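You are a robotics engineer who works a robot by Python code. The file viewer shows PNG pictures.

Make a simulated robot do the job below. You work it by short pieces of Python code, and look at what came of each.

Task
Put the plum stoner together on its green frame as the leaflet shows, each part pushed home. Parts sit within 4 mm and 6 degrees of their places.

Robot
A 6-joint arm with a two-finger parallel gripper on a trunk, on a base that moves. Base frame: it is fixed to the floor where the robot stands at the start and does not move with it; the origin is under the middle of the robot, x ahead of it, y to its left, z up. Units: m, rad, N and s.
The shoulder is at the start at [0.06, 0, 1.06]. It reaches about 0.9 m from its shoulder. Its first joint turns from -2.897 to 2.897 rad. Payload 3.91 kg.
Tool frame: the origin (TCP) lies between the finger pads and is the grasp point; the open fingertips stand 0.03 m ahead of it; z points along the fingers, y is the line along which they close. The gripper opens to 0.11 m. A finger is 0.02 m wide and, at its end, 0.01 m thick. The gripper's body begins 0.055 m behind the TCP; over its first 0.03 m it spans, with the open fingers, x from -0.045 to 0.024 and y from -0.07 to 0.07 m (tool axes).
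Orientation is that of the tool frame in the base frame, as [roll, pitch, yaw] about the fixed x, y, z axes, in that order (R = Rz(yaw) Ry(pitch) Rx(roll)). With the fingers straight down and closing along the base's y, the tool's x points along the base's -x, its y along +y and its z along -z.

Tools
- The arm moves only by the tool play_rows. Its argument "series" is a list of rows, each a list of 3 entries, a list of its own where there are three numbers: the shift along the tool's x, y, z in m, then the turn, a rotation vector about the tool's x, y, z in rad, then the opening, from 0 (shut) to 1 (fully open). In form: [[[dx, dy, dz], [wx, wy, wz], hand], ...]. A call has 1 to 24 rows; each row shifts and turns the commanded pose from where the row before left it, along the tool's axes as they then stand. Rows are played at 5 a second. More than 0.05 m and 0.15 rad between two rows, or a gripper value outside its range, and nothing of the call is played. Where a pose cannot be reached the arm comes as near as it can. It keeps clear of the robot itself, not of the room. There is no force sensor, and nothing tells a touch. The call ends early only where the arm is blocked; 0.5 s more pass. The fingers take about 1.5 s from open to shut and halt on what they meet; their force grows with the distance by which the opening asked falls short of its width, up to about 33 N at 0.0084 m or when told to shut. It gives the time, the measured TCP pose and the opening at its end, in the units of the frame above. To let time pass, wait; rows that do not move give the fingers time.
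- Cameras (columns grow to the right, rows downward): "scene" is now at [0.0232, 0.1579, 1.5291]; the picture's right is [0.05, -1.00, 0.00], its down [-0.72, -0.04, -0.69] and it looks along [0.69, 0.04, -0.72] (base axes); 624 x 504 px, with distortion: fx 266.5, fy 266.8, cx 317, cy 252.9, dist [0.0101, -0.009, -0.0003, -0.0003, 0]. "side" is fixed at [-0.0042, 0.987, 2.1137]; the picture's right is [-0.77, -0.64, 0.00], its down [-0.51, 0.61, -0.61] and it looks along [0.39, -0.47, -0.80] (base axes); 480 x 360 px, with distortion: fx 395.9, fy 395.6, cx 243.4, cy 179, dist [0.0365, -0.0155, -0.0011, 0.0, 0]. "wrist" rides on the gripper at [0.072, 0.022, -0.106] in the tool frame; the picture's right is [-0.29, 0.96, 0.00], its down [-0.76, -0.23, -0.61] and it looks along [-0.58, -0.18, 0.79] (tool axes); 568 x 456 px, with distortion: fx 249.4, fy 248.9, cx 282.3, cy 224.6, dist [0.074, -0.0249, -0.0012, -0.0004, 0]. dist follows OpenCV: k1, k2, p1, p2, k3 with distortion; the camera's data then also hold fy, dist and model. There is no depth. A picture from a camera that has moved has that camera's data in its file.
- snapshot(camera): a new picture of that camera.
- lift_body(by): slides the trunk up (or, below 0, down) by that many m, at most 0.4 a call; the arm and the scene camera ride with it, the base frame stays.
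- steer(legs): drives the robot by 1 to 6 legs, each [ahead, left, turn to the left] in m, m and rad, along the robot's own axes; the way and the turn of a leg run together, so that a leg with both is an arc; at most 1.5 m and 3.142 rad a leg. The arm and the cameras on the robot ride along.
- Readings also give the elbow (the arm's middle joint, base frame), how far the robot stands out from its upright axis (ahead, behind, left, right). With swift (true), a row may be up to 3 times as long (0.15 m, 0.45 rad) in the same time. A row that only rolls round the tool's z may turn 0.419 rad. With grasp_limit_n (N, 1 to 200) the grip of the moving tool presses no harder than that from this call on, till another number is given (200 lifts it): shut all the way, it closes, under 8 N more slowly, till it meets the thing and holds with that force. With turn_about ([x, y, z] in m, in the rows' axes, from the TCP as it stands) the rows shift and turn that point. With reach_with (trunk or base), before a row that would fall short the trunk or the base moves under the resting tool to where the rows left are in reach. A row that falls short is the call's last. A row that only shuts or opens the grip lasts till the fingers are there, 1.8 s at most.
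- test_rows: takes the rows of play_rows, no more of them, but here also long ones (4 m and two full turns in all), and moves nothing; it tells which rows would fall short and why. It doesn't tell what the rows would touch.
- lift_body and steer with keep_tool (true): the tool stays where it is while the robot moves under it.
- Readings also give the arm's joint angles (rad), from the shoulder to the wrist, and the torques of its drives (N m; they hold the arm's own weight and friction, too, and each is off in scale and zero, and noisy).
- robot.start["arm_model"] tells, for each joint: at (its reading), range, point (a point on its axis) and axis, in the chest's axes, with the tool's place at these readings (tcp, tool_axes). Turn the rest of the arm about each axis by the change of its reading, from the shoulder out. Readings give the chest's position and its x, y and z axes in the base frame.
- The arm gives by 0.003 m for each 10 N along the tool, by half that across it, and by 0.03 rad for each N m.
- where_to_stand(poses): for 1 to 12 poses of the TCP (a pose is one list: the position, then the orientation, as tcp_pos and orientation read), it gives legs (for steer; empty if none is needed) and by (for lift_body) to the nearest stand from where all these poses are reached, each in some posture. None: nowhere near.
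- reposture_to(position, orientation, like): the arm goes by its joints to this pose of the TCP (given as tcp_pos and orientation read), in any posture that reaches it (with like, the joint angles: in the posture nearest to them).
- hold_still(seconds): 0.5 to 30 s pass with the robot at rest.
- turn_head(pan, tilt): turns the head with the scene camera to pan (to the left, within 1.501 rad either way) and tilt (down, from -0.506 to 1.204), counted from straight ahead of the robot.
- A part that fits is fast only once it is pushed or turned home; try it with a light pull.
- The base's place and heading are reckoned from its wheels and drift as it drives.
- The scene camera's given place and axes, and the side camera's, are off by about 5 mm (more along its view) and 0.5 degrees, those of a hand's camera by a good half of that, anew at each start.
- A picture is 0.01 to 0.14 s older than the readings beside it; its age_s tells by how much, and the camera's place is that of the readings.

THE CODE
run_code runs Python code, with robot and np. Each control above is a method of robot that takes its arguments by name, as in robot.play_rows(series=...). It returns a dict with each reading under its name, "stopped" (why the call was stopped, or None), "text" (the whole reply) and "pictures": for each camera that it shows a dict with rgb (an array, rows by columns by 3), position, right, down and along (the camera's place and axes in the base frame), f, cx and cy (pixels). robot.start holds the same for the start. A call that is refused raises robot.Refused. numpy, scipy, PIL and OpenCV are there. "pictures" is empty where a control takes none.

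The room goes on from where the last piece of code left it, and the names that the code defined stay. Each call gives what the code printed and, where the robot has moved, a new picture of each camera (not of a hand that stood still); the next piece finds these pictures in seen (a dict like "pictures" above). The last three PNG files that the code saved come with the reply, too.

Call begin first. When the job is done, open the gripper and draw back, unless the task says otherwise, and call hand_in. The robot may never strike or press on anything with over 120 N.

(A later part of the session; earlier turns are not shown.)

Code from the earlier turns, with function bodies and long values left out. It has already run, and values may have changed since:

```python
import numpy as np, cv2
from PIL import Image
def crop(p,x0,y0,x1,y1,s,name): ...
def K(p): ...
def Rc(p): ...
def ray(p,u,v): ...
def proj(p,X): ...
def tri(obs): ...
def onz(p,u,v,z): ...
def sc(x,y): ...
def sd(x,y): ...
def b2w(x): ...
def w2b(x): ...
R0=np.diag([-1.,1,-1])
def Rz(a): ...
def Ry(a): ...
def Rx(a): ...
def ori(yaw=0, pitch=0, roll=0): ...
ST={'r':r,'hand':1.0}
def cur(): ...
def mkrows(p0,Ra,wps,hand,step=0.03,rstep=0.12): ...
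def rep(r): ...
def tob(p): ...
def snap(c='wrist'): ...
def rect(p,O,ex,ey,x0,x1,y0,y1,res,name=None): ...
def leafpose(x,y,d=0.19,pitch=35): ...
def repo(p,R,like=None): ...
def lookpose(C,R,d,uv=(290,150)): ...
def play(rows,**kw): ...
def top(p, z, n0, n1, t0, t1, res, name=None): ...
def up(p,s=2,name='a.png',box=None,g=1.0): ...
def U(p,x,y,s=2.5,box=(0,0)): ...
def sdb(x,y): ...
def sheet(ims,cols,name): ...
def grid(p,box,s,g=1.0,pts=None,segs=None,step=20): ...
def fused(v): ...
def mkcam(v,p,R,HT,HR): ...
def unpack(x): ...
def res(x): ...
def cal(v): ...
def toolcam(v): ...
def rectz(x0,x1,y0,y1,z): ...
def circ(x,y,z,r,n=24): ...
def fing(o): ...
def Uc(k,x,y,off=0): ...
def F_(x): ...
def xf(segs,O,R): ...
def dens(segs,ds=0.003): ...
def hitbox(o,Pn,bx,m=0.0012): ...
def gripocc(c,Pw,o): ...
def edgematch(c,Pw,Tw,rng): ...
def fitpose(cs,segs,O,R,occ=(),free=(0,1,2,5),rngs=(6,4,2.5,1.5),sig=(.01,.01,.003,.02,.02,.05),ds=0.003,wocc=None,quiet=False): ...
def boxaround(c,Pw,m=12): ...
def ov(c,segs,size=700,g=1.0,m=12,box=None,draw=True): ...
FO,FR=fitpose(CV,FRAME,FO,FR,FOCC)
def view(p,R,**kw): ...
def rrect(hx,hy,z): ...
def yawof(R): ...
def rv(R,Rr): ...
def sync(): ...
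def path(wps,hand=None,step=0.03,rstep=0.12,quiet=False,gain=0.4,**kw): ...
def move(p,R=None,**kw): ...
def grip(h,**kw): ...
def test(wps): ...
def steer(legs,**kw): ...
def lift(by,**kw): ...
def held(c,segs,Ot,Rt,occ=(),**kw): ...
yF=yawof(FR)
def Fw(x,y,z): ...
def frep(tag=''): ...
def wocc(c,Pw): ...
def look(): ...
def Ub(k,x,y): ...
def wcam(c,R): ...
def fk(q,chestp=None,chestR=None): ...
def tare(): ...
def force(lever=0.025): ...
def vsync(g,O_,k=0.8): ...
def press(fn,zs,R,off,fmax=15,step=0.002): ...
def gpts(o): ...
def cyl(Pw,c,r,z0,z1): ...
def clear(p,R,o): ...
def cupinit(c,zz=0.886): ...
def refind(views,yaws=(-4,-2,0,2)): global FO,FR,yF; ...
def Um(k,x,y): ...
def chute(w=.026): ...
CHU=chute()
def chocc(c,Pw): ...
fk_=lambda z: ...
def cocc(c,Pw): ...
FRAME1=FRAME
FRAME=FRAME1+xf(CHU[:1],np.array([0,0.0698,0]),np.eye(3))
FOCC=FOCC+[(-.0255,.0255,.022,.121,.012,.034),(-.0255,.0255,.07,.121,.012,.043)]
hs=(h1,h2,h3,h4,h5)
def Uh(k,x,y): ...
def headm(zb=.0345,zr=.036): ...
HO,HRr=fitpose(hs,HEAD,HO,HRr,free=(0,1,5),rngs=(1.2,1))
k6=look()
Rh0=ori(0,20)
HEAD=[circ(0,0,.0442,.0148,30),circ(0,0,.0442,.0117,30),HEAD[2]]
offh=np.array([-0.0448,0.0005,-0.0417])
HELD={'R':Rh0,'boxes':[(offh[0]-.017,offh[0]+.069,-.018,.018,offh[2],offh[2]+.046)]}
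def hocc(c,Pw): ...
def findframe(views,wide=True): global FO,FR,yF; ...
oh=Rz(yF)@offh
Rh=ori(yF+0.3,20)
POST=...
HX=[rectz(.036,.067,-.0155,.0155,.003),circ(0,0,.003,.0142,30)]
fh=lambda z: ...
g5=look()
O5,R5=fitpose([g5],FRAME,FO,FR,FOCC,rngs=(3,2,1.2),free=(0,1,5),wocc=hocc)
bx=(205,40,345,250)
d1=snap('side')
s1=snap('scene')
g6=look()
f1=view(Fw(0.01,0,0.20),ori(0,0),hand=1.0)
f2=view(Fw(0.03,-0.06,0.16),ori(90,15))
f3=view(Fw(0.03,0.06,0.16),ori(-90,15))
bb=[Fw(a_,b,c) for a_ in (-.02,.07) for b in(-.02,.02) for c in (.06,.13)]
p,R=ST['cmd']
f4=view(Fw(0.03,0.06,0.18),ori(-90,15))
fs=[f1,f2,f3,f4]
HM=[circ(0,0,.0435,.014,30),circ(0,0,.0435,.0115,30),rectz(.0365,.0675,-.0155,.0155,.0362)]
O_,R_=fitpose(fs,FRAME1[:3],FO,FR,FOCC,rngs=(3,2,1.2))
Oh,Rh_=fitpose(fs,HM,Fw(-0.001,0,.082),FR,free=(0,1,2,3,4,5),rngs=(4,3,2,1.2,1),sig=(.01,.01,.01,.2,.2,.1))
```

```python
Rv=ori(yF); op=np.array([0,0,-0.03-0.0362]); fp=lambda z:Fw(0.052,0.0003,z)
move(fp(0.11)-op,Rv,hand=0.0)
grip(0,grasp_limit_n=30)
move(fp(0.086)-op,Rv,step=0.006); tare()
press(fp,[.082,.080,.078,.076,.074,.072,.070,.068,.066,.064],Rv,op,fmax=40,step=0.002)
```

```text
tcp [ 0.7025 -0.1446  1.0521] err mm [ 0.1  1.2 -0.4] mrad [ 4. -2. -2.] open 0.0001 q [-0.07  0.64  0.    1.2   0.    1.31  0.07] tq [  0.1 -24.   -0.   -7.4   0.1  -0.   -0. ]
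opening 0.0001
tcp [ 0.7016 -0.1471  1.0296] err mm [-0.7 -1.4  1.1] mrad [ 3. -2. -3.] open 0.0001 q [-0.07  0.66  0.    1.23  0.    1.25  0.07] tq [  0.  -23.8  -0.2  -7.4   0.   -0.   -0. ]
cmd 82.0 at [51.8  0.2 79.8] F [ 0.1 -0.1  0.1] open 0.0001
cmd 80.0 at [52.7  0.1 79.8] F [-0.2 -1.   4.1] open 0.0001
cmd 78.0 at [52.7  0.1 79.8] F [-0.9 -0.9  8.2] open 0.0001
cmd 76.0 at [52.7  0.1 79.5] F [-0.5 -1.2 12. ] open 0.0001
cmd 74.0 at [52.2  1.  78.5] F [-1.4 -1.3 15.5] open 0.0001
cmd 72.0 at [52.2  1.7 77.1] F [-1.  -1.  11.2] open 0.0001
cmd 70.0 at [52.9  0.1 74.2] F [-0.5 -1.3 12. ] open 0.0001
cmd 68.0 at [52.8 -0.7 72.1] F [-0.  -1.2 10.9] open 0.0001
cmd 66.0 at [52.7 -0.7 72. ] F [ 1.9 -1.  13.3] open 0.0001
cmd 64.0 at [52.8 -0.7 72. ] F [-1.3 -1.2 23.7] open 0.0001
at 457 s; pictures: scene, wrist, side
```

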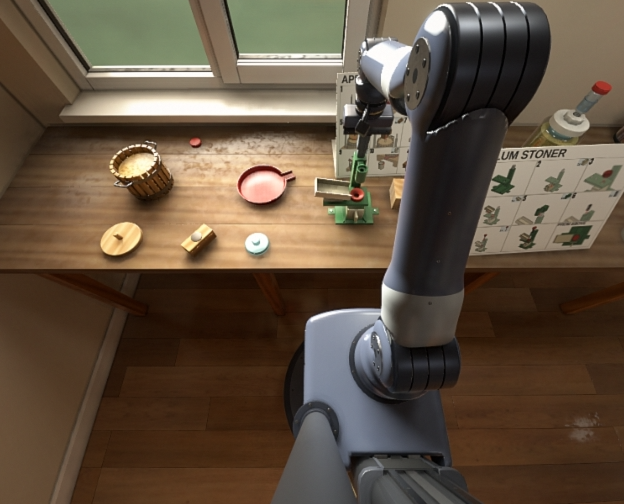

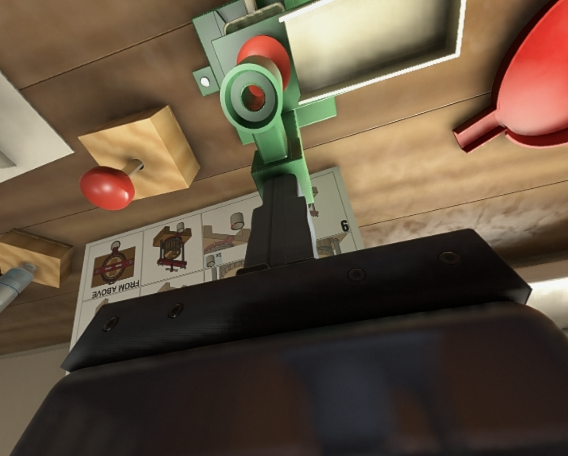

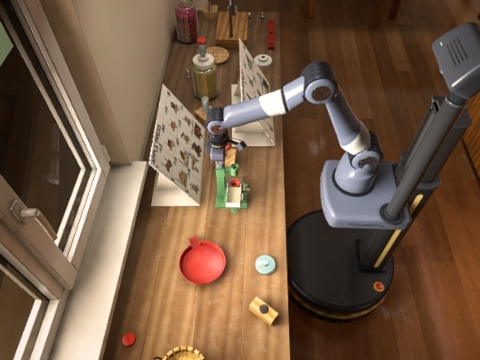

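```python
press(fp,[.062,.060],Rv,op,fmax=33,step=0.002)
move(fp(0.11)-op,Rv,step=0.008,gain=0.2)
f1=view(Fw(0.01,0,0.19),ori(0,0),hand=1.0)
f2=view(Fw(0.03,-0.06,0.16),ori(90,15))
move(Fw(0.01,0,0.19),ori(0,0))
f4=view(Fw(0.03,0.06,0.17),ori(-90,15))
f3=view(Fw(0.0,0.0,0.19),ori(-90,0))
fs=[f1,f2,f3,f4]
O_,R_=fitpose(fs,FRAME1[:3],FO,FR,FOCC,rngs=(3,2,1.2))
Oh,Rh_=fitpose(fs,HM,Fw(0,0,.072),FR,free=(0,1,2,3,4,5),rngs=(4,3,2,1.2,1),sig=(.01,.01,.01,.2,.2,.1))
print(FR.T@(Oh-FO),FR.T@(Oh-O_))
sheet([ov(c,xf(HM+[rectz(.0365,.0675,-.0155,.0155,.003),circ(0,0,.003,.014,30)],Oh,Rh_),600,1.4,m=15,draw=(c is f1 or c is f3)) for c in fs],2,'a.png')
```

```text
cmd 62.0 at [52.8 -0.7 72. ] F [-1.8 -1.3 26.1] open 0.0001
cmd 60.0 at [52.8 -0.7 72. ] F [-2.2 -1.1 31.3] open 0.0001
tcp [ 0.7023 -0.1457  1.0513] err mm [ 0.   0.1 -1.2] mrad [ 1. -0.  5.] open 0.0001 q [-0.07  0.64  0.    1.2   0.    1.3   0.06] tq [  0.3 -23.1  -0.3  -7.3   0.1  -0.1  -0.1]
tcp [ 0.6594 -0.1446  1.0656] err mm [-1.   1.2 -0.7] mrad [-1. -6. -0.] open 0.0522 q [-0.08  0.51  0.    1.35  0.    1.28  0.07] tq [  0.1 -20.8  -0.   -7.3  -0.   -0.1  -0.1]
tcp [ 0.6806 -0.2069  1.0355] err mm [ 0.6 -1.  -0.8] mrad [-2. -1. -0.] open 0.11 q [ 0.16  0.62  0.    1.3   0.27  1.28 -1.83] tq [ -0.1 -21.9   0.1  -7.5   0.2   0.   -0.1]
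tcp [ 0.6605 -0.1449  1.0666] err mm [0.1 0.9 0.3] mrad [-3.  3. -1.] open 0.11 q [-0.07  0.52  0.    1.33 -0.    1.29  0.07] tq [  0.7 -20.5  -0.3  -7.9   0.2   0.   -0.1]
tcp [ 0.6805 -0.0871  1.0468] err mm [-0.3 -1.2  0.5] mrad [-1.  4. -1.] open 0.11 q [-0.29  0.64  0.    1.22 -0.26  1.36  1.92] tq [ -0.2 -23.5  -0.3  -7.8  -0.2   0.1  -0. ]
tcp [ 0.6499 -0.1461  1.0668] err mm [-0.4 -0.3  0.5] mrad [ 3. -8.  3.] open 0.11 q [-0.07  0.48  0.    1.38  0.    1.27  1.63] tq [  0.  -19.5  -0.   -8.1   0.    0.   -0.1]
fit [ 0.6503 -0.1451  0.8747] rot [ 0.    0.   -0.14] n 720 med 0.28
fit [ 0.6508 -0.1457  0.9474] rot [-0.65 -0.48  0.33] n 399 med 0.34
[ 0.0005 -0.      0.0712] [ 0.0005 -0.0006  0.0727]
at 474 s; pictures: scene, wrist, side, a.png
```

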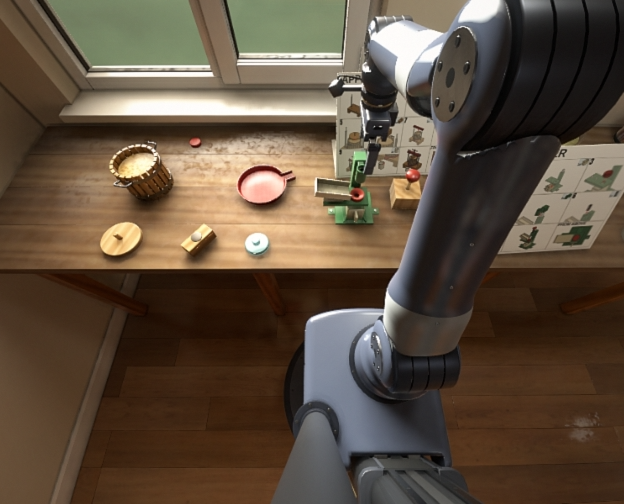

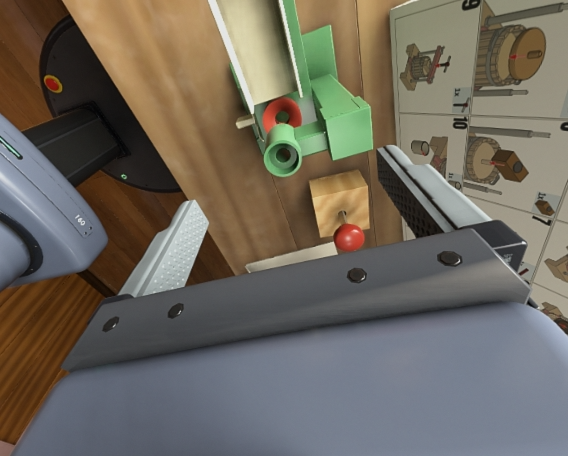

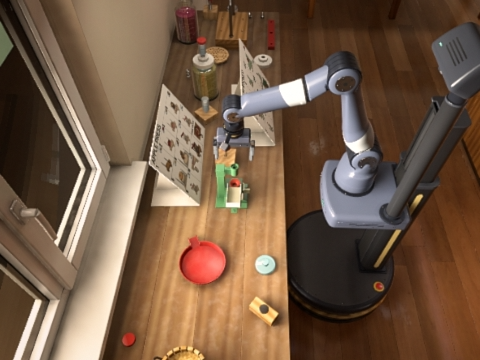

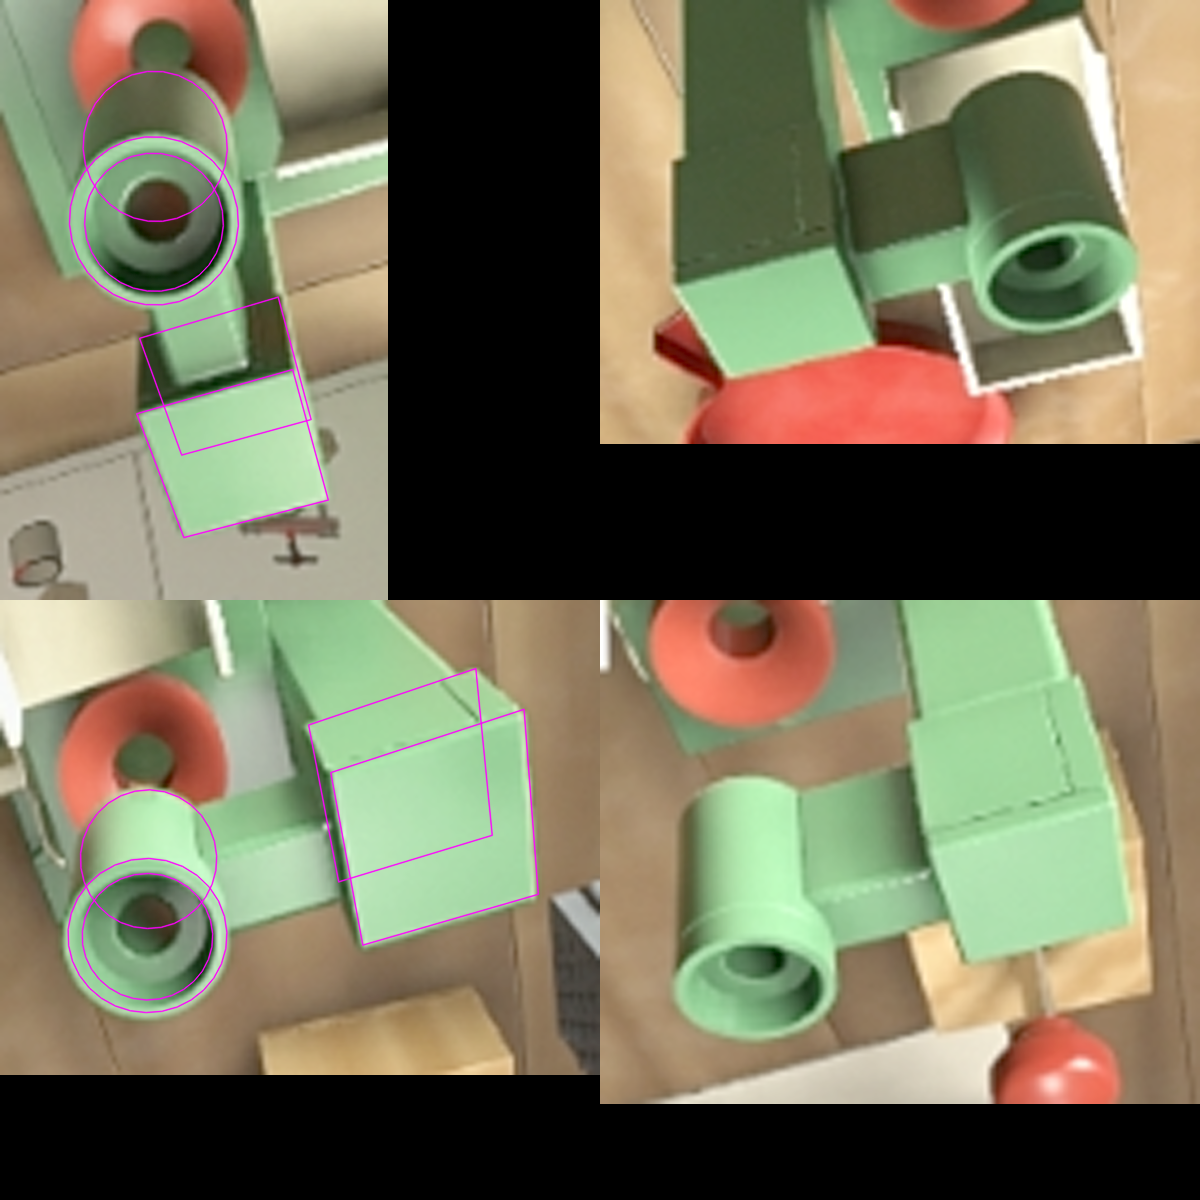

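```python
HZ=0.072
HMF=xf(HM,np.array([0,0,HZ]),np.eye(3))
FRAME=[FRAME1[0],FRAME1[1],FRAME1[2]]+xf(CHU[:1],np.array([0,0.0698,0]),np.eye(3))+HMF
FOCC=FOCC+[(.0365,.0675,-.0155,.0155,.075,.1081),(-.0125,.0125,-.0125,.0125,.075,.110),(.01,.04,-.008,.008,.075,.104)]
path([(Fw(0,0,0.23),ori(0)),([0.53,-0.175,1.17],ori(0))])
lift(0.08)
steer([[0,-0.875,0]])
s1=snap('scene'); up(s1,2,'b.png',None,1.5)
```

```text
tcp [ 0.5302 -0.1744  1.1683] err mm [ 0.2  0.6 -1.7] mrad [-3. -1. -5.] open 0.11 q [-0.01  0.09  0.    1.56 -0.    1.49  0.01] tq [ -0.  -10.1   0.   -8.5   0.    0.1  -0. ]
chest [ 0.1338 -0.1763  1.14  ] stop None tcp [ 0.53   -0.1751  1.2479]
robot n,t [ 0.1166 -1.0524] hd -0.010000000000000009 stop None tcp [ 0.5154 -1.0472  1.2484]
at 484 s; pictures: scene, wrist, side, b.png
```

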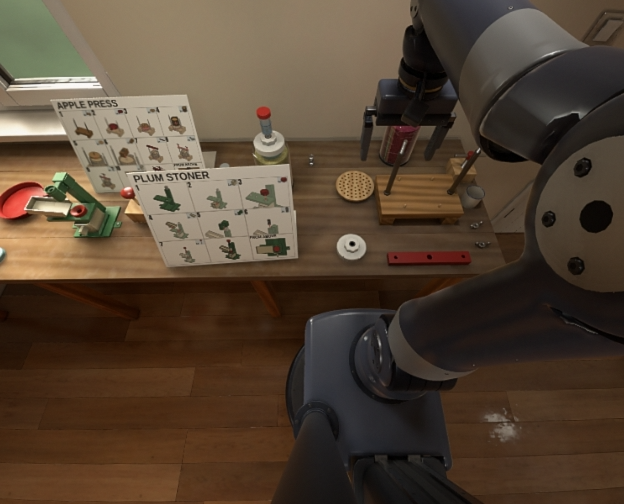

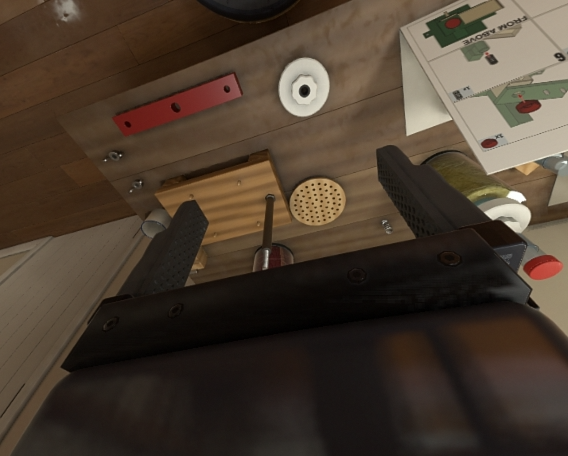

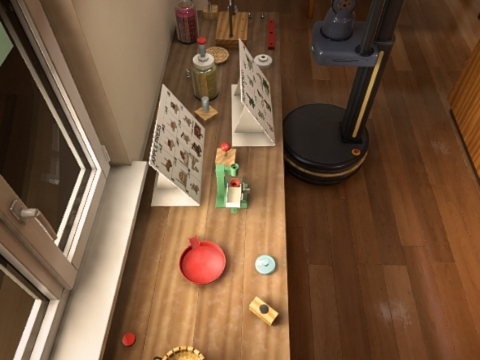

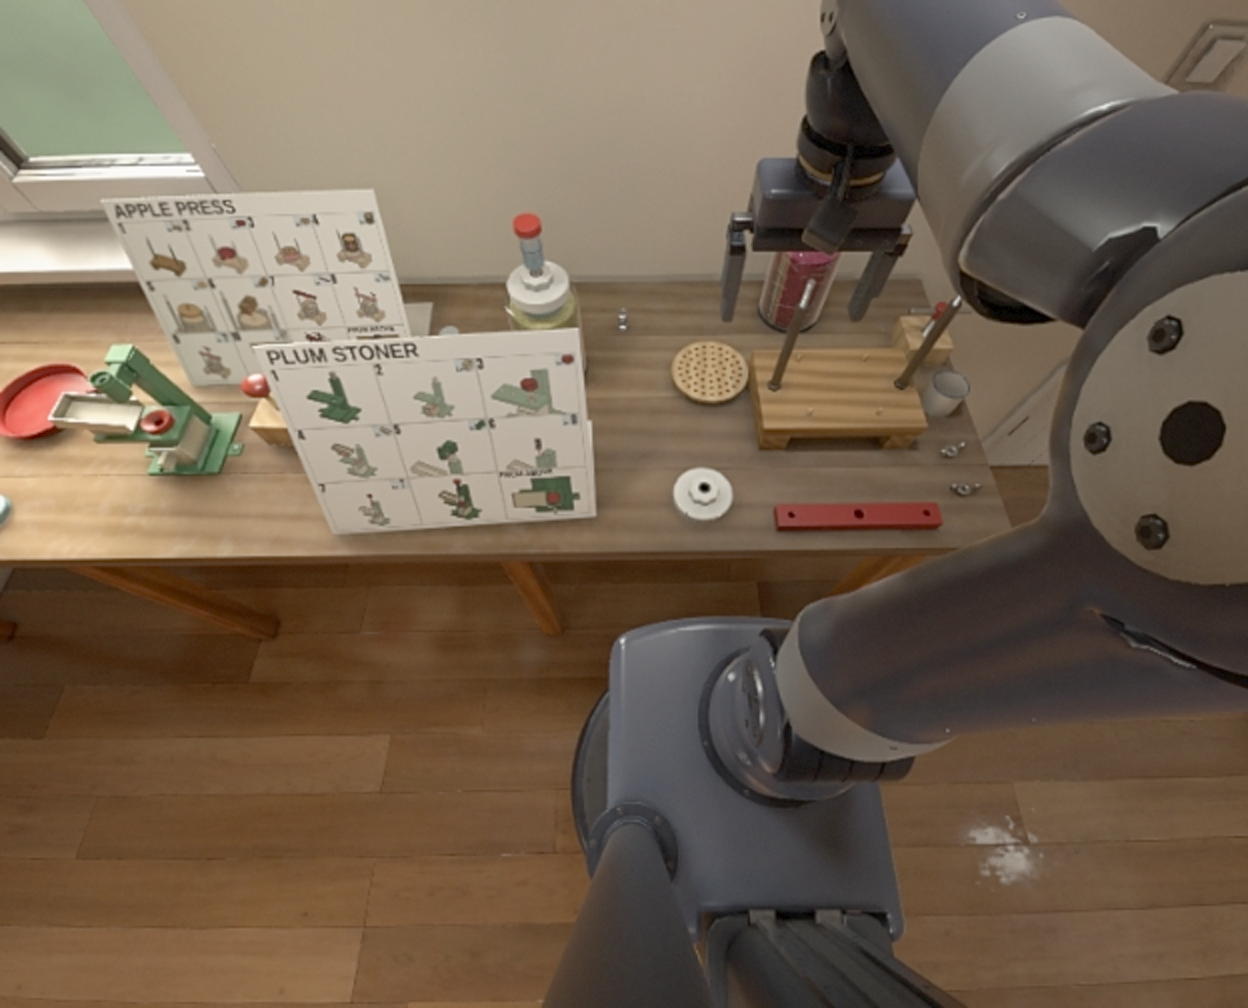

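```python
leg=onz(s1,276,317,0.0); print('leg',leg,'edge',onz(s1,330,277,.8),'spring',onz(s1,311,162,.81),'cap',onz(s1,263,111,1.104))
steer([[0.17,0,0]])
h1=view([0.89,-0.93,1.02],ori(20))
h2=view([0.915,-0.90,0.94],ori(20))
h3=view([0.925,-0.90,0.93],ori(90))
h4=view([0.925,-0.90,0.93],ori(150))
h5=view([0.925,-0.93,0.90],ori(90,15))
hs=(h2,h3,h4,h5)
bb=np.array([0.922,-0.885,0.822])+np.array([[a_,b,c] for a_ in(-.025,.025) for b in(-.025,.025) for c in (-.022,.022)])
BB=[boxaround(c,bb,0) for c in hs]; print(BB)
sheet([grid(c,bx,6,1.4) for c,bx in zip(hs,BB)],2,'a.png'); CW,CHh=max(b[2]-b[0] for b in BB)*6,max(b[3]-b[1] for b in BB)*6; print(CW,CHh)
```

```text
leg [ 0.5061 -0.6538  0.    ] edge [ 0.4387 -0.938   0.8   ] spring [ 0.9231 -0.8773  0.81  ] cap [ 0.8142 -0.7495  1.104 ]
robot n,t [ 0.2927 -1.0497] hd -0.013999999999999901 stop None tcp [ 0.6878 -1.0485  1.2493]
tcp [ 0.8928 -0.93    1.0177] err mm [ 2.8  0.  -2.3] mrad [-3.  4. -0.] open 0.11 q [-0.23  0.88  0.    1.13  0.    1.13 -0.13] tq [  0.4 -28.6  -0.1  -6.9   0.1   0.   -0.1]
tcp [ 0.9152 -0.9     0.9395] err mm [ 0.2  0.  -0.5] mrad [-4.  6.  1.] open 0.11 q [-0.27  1.08  0.    1.02 -0.    1.05 -0.09] tq [  0.4 -30.2  -0.   -6.6   0.1  -0.1  -0.1]
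tcp [ 0.9254 -0.9011  0.9306] err mm [ 0.4 -1.1  0.6] mrad [-1. -2.  3.] open 0.11 q [-0.27  1.11  0.    0.98 -0.    1.04 -1.32] tq [  0.4 -30.4   0.   -6.7   0.1   0.   -0.1]
tcp [ 0.9233 -0.8994  0.9308] err mm [-1.7  0.6  0.8] mrad [0. 2. 7.] open 0.11 q [-0.27  1.11  0.    0.98  0.    1.05 -2.37] tq [  0.3 -30.7   0.1  -6.6   0.    0.   -0.1]
tcp [ 0.9247 -0.9307  0.8997] err mm [-0.3 -0.7 -0.3] mrad [ 3. -2. -8.] open 0.11 q [-0.13  1.14  0.    1.05  0.33  0.94 -1.65] tq [  0.4 -30.5   0.1  -6.3   0.3   0.1  -0.1]
[(269, 111, 335, 186), (253, 116, 327, 203), (228, 107, 314, 203), (256, 128, 333, 221)]
516 576
at 499 s; pictures: scene, wrist, side, a.png
```

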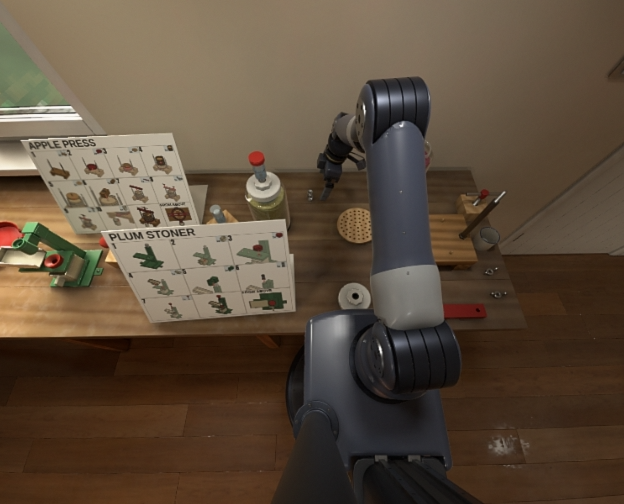

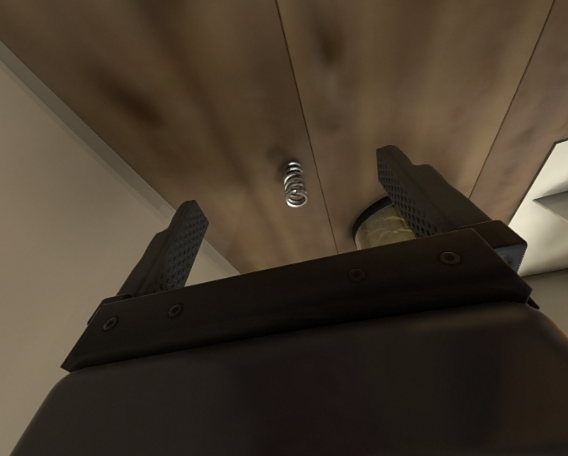

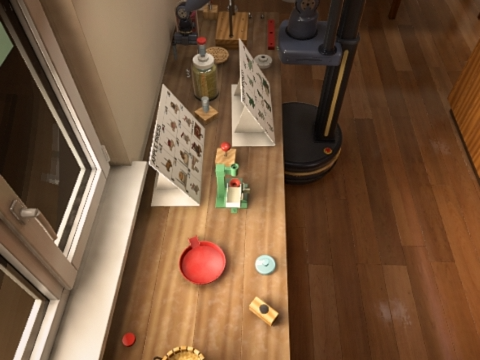

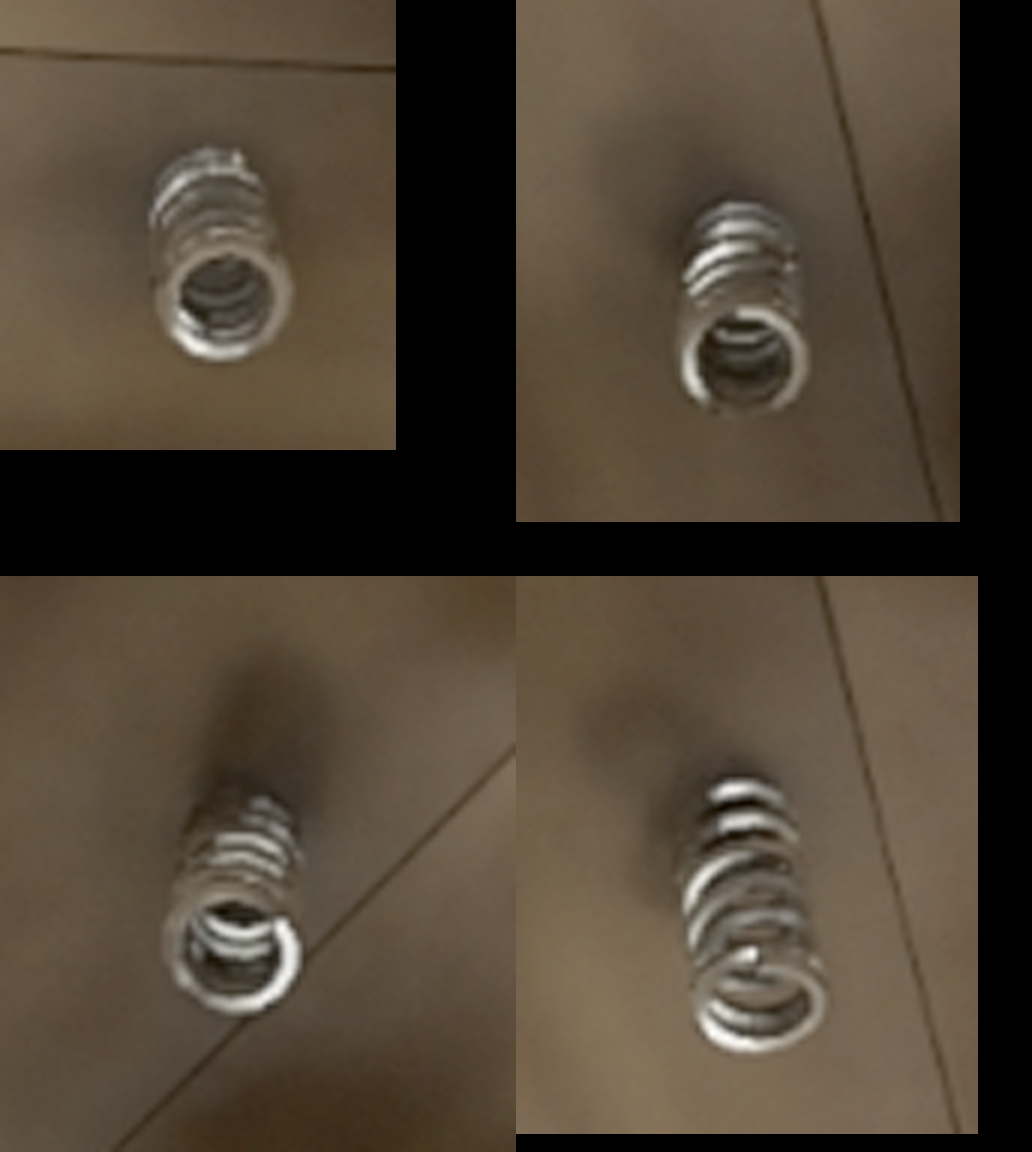

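```python
def Uh(k,x,y): return U(hs[k],x-CW*(k%2),y-CHh*(k//2),6,BB[k])
SP,e=tri([Uh(0,224,300),Uh(1,744,364),Uh(2,234,950),Uh(3,759,1004)]); print(SP,e)
SPM=[circ(0,0,0,.0088,24),circ(0,0,0,.0062,24),circ(0,0,-.04,.0088,24)]
sheet([ov(c,xf(SPM,SP,np.eye(3)),400,1.4,m=8) for c in hs],4,'a.png')
JO2,_=fitpose([h1,h3,h5],[circ(0,0,0,.058,60)],[0.817,-0.752,0.801],np.eye(3),free=(0,1),rngs=(6,4,2),occ=[(-.04,.04,-.04,.04,0.001,.2)]); JO=JO2
Rs=ori(30); psg=SP+[0,0,0.03-0.020]
print(clear(psg,Rs,.04),clear(psg+[0,0,.1],Rs,.04))
move([0.925,-0.91,0.92],ori(60),hand=0.4)
move(psg+[0,0,.045],Rs,step=0.01)
k6=look(); Image.fromarray(ov(k6,xf(SPM,SP,np.eye(3)),700,1.4,m=40)).save('b.png')
```

```text
[ 0.9242 -0.8802  0.8419] [[-0.5, 0.2], [0.8, -0.2], [-0.8, -0.6], [0.5, 0.2]]
fit [ 0.8213 -0.7484  0.801 ] rot [0. 0. 0.] n 97 med 0.48
{'jar': np.float64(0.037), 'wall': np.float64(0.054), 'spring': np.float64(0.023), 'table': np.float64(0.022)} {'jar': np.float64(0.047), 'wall': np.float64(0.054), 'spring': np.float64(0.083), 'table': np.float64(0.122)}
tcp [ 0.9255 -0.9117  0.9205] err mm [ 0.5 -1.7  0.5] mrad [-1. -4. -5.] open 0.0437 q [-0.25  1.12  0.    0.99 -0.    1.02 -0.8 ] tq [ -0.  -31.   -0.1  -6.8   0.1  -0.1  -0. ]
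tcp [ 0.9257 -0.8789  0.8947] err mm [ 1.5  1.3 -2.2] mrad [-2.  5.  2.] open 0.0437 q [-0.3   1.19  0.    0.94  0.    1.02 -0.24] tq [  0.4 -32.2  -0.1  -6.2   0.1  -0.1  -0.1]
at 503 s; pictures: scene, wrist, side, a.png, b.png
```

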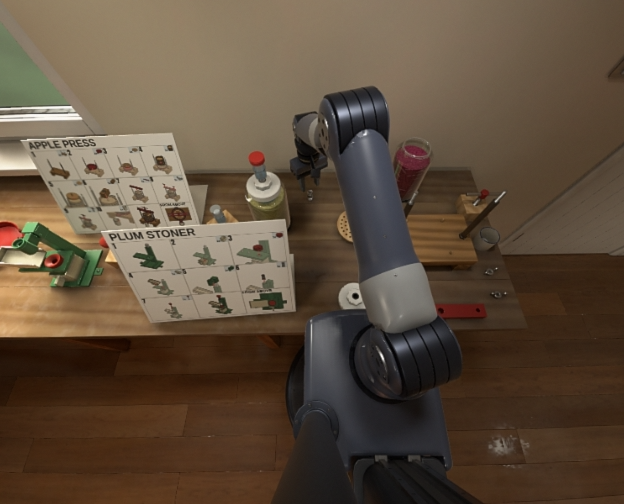

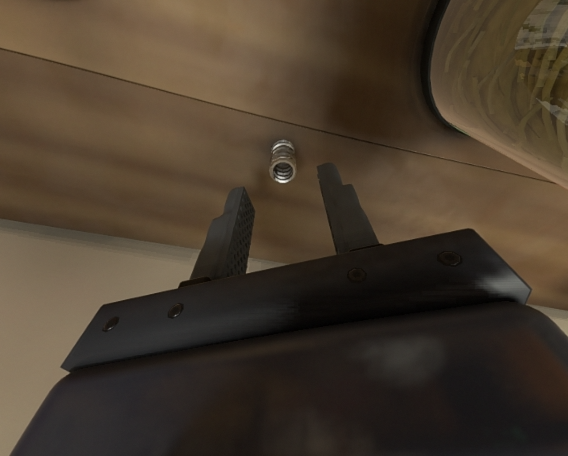

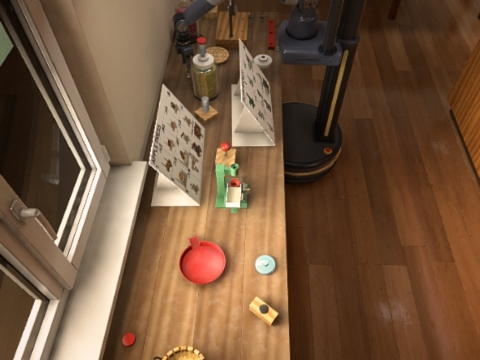

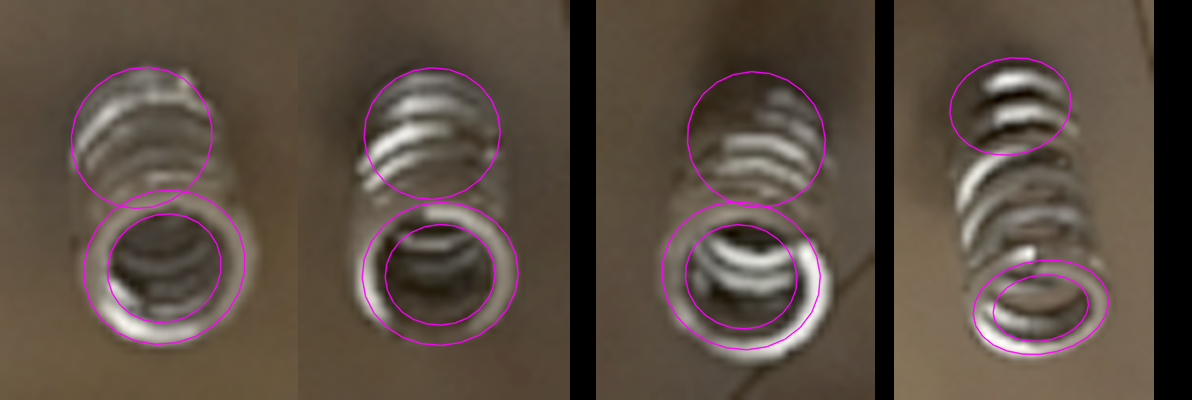

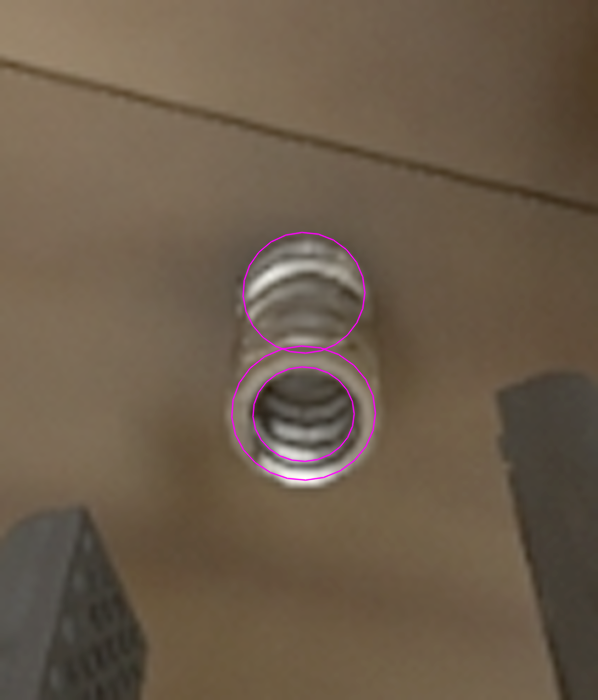

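```python
move(psg,Rs,step=0.008)
k6=look()
grip(0.26)
grip(0,grasp_limit_n=7); grip(0)
grip(0,grasp_limit_n=14)
k7=look()
move(psg+[0,0,.04],Rs,step=0.008)
k8=look()
Rs0=ori(0); offs=Rz(-30)@(SP-k6['tcp'])+[0,0,0.001]; print(offs)
SPM=[circ(0,0,0,.0092,24),circ(0,0,0,.0062,24),circ(0,0,-.04,.0092,24)]
sheet([ov(wcam(k,Rs0),xf(SPM,offs,np.eye(3)),650,1.5,box=(245,140,325,240)) for k in (k6,k7,k8)],3,'a.png')
```

```text
tcp [ 0.9247 -0.88    0.8512] err mm [ 0.5  0.2 -0.7] mrad [-1. -3. -4.] open 0.0437 q [-0.3   1.27  0.    0.92 -0.    0.94 -0.23] tq [ -0.1 -32.6  -0.4  -5.8   0.   -0.   -0.1]
opening 0.0286
opening 0.0194
opening 0.0194
opening 0.0193
tcp [ 0.9243 -0.8789  0.8918] err mm [ 0.1  1.3 -0.1] mrad [3. 2. 5.] open 0.0193 q [-0.3   1.19  0.    0.94  0.    1.   -0.24] tq [  0.1 -31.7  -0.1  -6.4   0.   -0.   -0.1]
[-0.0002  0.0002 -0.0085]
at 512 s; pictures: scene, wrist, side, a.png
```

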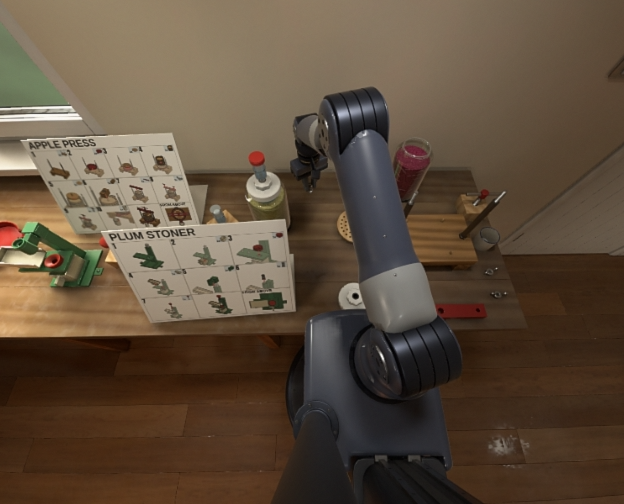

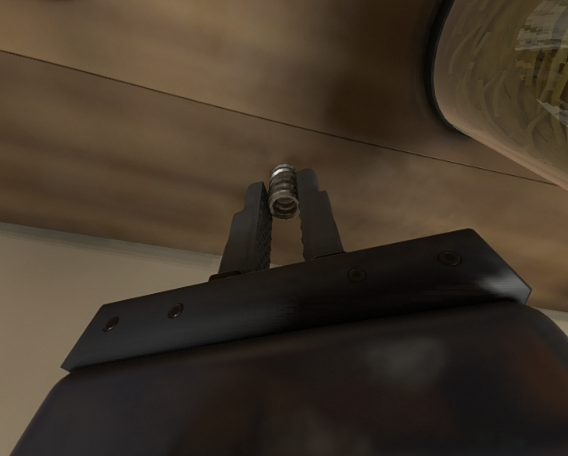

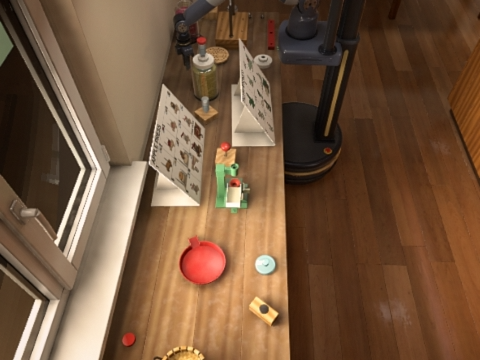

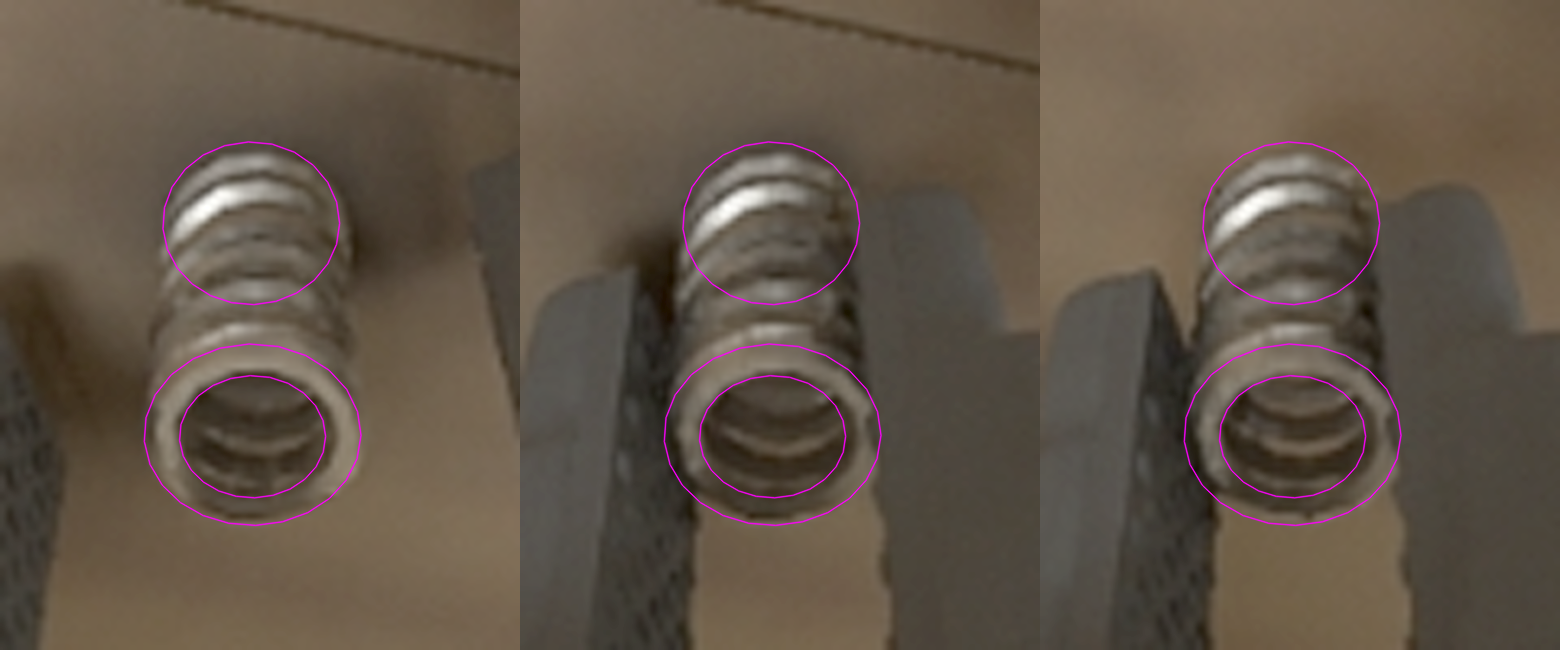

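```python
path([([0.92,-0.93,0.98],Rs),([0.86,-0.98,1.2],Rs0),([0.70,-1.04,1.24],Rs0)],step=0.025)
steer([[-0.17,0,0]])
steer([[0,0.88,0]])
lift(-0.08)
HELD={'R':Rs0,'boxes':[(-.011,.011,-.011,.011,-.05,-.006)]}
f1=view([0.655,-0.19,1.09],ori(0,0))
f2=view([0.63,-0.12,1.09],ori(70,0))
f3=view([0.68,-0.12,1.09],ori(-70,0))
refind([f1,f2,f3])
sheet([ov(c,xf(FRAME,FO,FR),550) for c in (f1,f2,f3)],3,'a.png')
```

```text
tcp [ 0.6981 -1.0428  1.24  ] err mm [-1.9 -2.8  0. ] mrad [-1. -2.  5.] open 0.0193 q [-0.03  0.12  0.    1.55  0.    1.47  0.01] tq [  0.1 -11.2  -0.2  -8.1   0.   -0.1  -0. ]
robot n,t [ 0.1183 -1.0483] hd -0.014999999999999902 stop None tcp [ 0.5244 -1.0415  1.2404]
robot n,t [ 0.1315 -0.1687] hd -0.014999999999999902 stop None tcp [ 0.539  -0.1613  1.2403]
chest [ 0.1331 -0.1664  1.0612] stop None tcp [ 0.538  -0.1614  1.16  ]
tcp [ 0.6568 -0.1912  1.0889] err mm [ 1.8 -1.2 -1.1] mrad [3. 3. 2.] open 0.0193 q [ 0.04  0.48  0.    1.31  0.    1.35 -0.05] tq [ -0.2 -20.1  -0.   -7.8   0.1   0.   -0.1]
tcp [ 0.6309 -0.1187  1.0896] err mm [ 0.9  1.3 -0.4] mrad [3. 4. 4.] open 0.0193 q [-0.12  0.42  0.    1.4   0.    1.33 -1.12] tq [  0.1 -19.   -0.4  -7.9  -0.   -0.1  -0.1]
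tcp [ 0.6799 -0.1192  1.0892] err mm [-0.1  0.8 -0.8] mrad [ 6. -2. -2.] open 0.0193 q [-0.11  0.55  0.    1.21  0.    1.38  1.32] tq [  0.2 -21.8   0.   -7.5   0.1  -0.1  -0.1]
cup blob [ 0.632  -0.1323  0.886 ]
fit [ 0.6359 -0.1314  0.8757] rot [0.   0.   0.82] n 933 med 0.33
fit [ 0.6354 -0.1314  0.8765] rot [0.   0.   0.84] n 373 med 0.29
fit [ 0.636  -0.1318  0.8766] rot [0.   0.   0.98] n 333 med 0.24
fit [ 0.6359 -0.1303  0.8775] rot [0.   0.   0.49] n 226 med 0.3
at 536 s; pictures: scene, wrist, side, a.png
```

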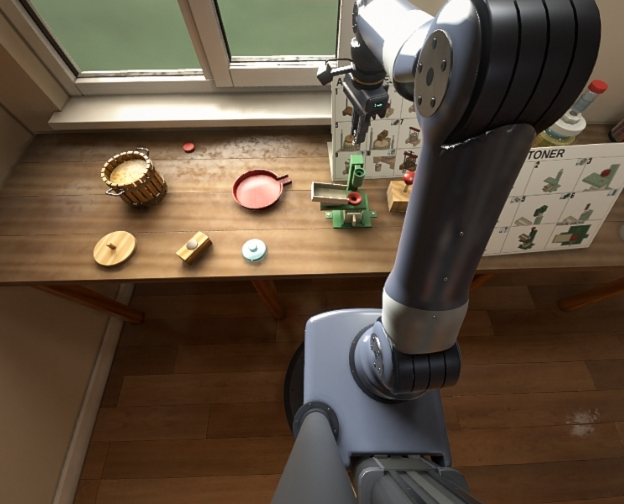

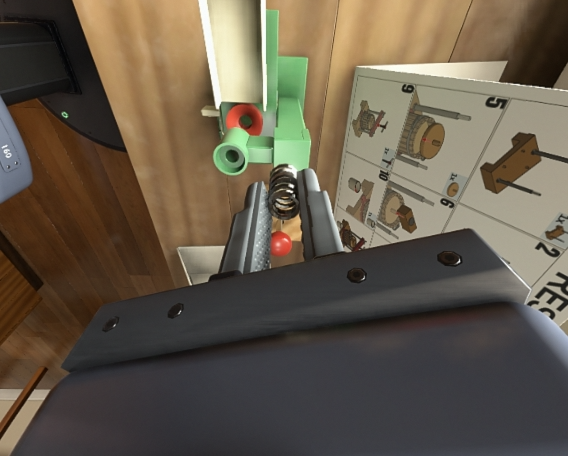

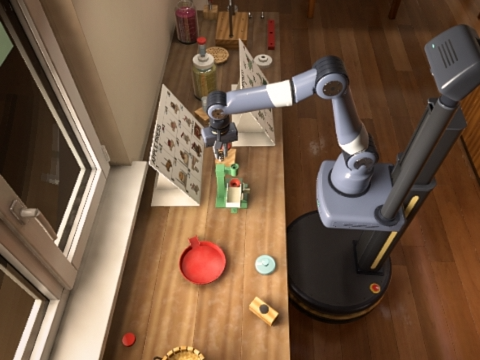

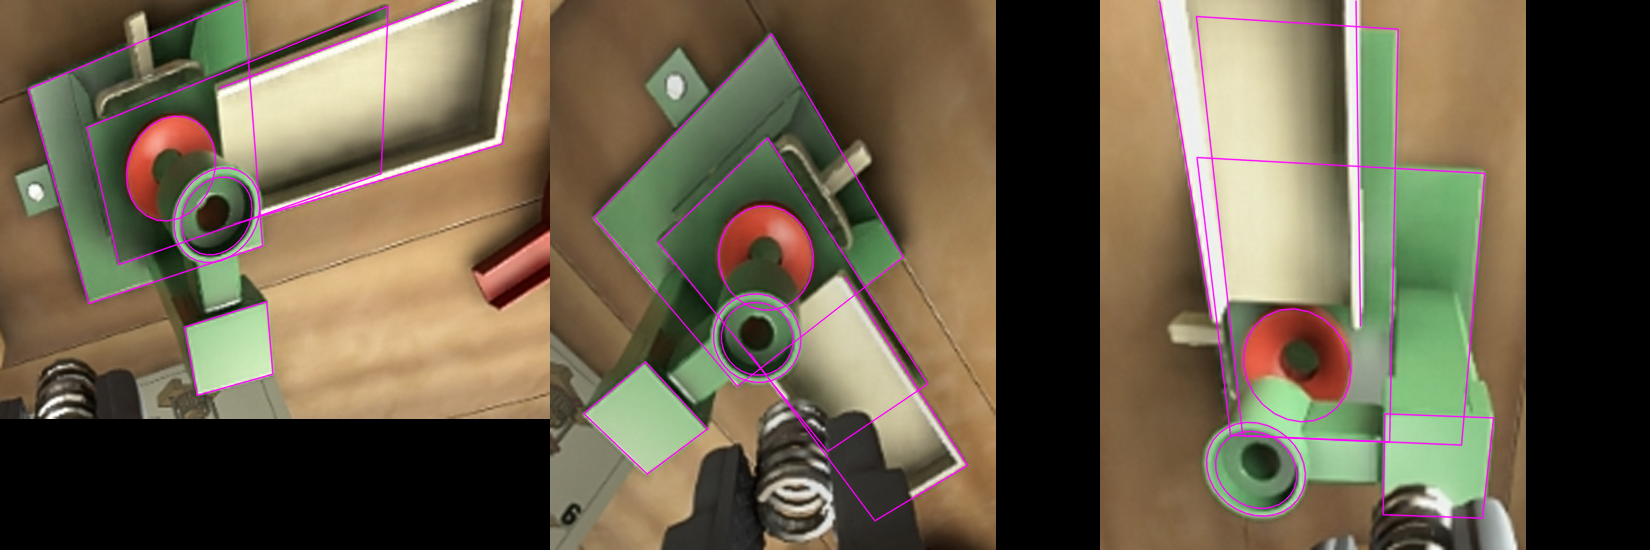

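```python
osb=np.array([0,0,-0.0485])   # spring's bottom centre from the TCP
fs_=lambda z:Fw(0.0003,0,z)
def relfit(g):
    O_,R_=fitpose([g],HMF,FO,FR,(),rngs=(3,2,1.2),free=(0,1),wocc=hocc,quiet=True)
    d=g['tcp']+g['R']@R0@osb-O_; print('rel',np.round(d*1000,1),'lateral %.1f'%(1000*d@g['R'][:,1])); return O_,d
move(fs_(0.15)-osb,ori(0))
move(fs_(0.123)-osb,ori(0),step=0.008)
g1=look(); O1,d1_=relfit(g1)
move(fs_(0.123)-osb,ori(90),gain=0)
g2=look(); O2,d2_=relfit(g2)
sheet([ov(g,xf(HMF,O_,FR)+xf(SPM,g['tcp']+g['R']@R0@offs,np.eye(3)),750,1.2,box=(225,120,345,240)) for g,O_ in ((g1,O1),(g2,O2))],2,'a.png')
```

```text
tcp [ 0.636  -0.1314  1.0742] err mm [-0.1  0.  -0. ] mrad [-5.  4. -3.] open 0.0193 q [-0.1   0.44  0.    1.41 -0.    1.29  0.09] tq [  0.1 -19.3  -0.2  -7.6   0.    0.1  -0. ]
tcp [ 0.6357 -0.1323  1.0478] err mm [-0.4 -0.9  0.6] mrad [-3. -6.  3.] open 0.0193 q [-0.1   0.47  0.    1.46 -0.    1.21  0.08] tq [  0.5 -19.   -0.1  -7.7   0.1   0.   -0.1]
rel [  0.7  -0.5 123.4] lateral -0.8
tcp [ 0.6358 -0.1326  1.0479] err mm [-0.4 -1.2  0.7] mrad [ 0.  2. -3.] open 0.0193 q [-0.1   0.48  0.    1.45 -0.    1.22 -1.48] tq [  0.4 -19.7  -0.2  -6.7   0.   -0.1  -0.1]
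rel [  1.   -0.2 124. ] lateral -0.6
at 545 s; pictures: scene, wrist, side, a.png
```

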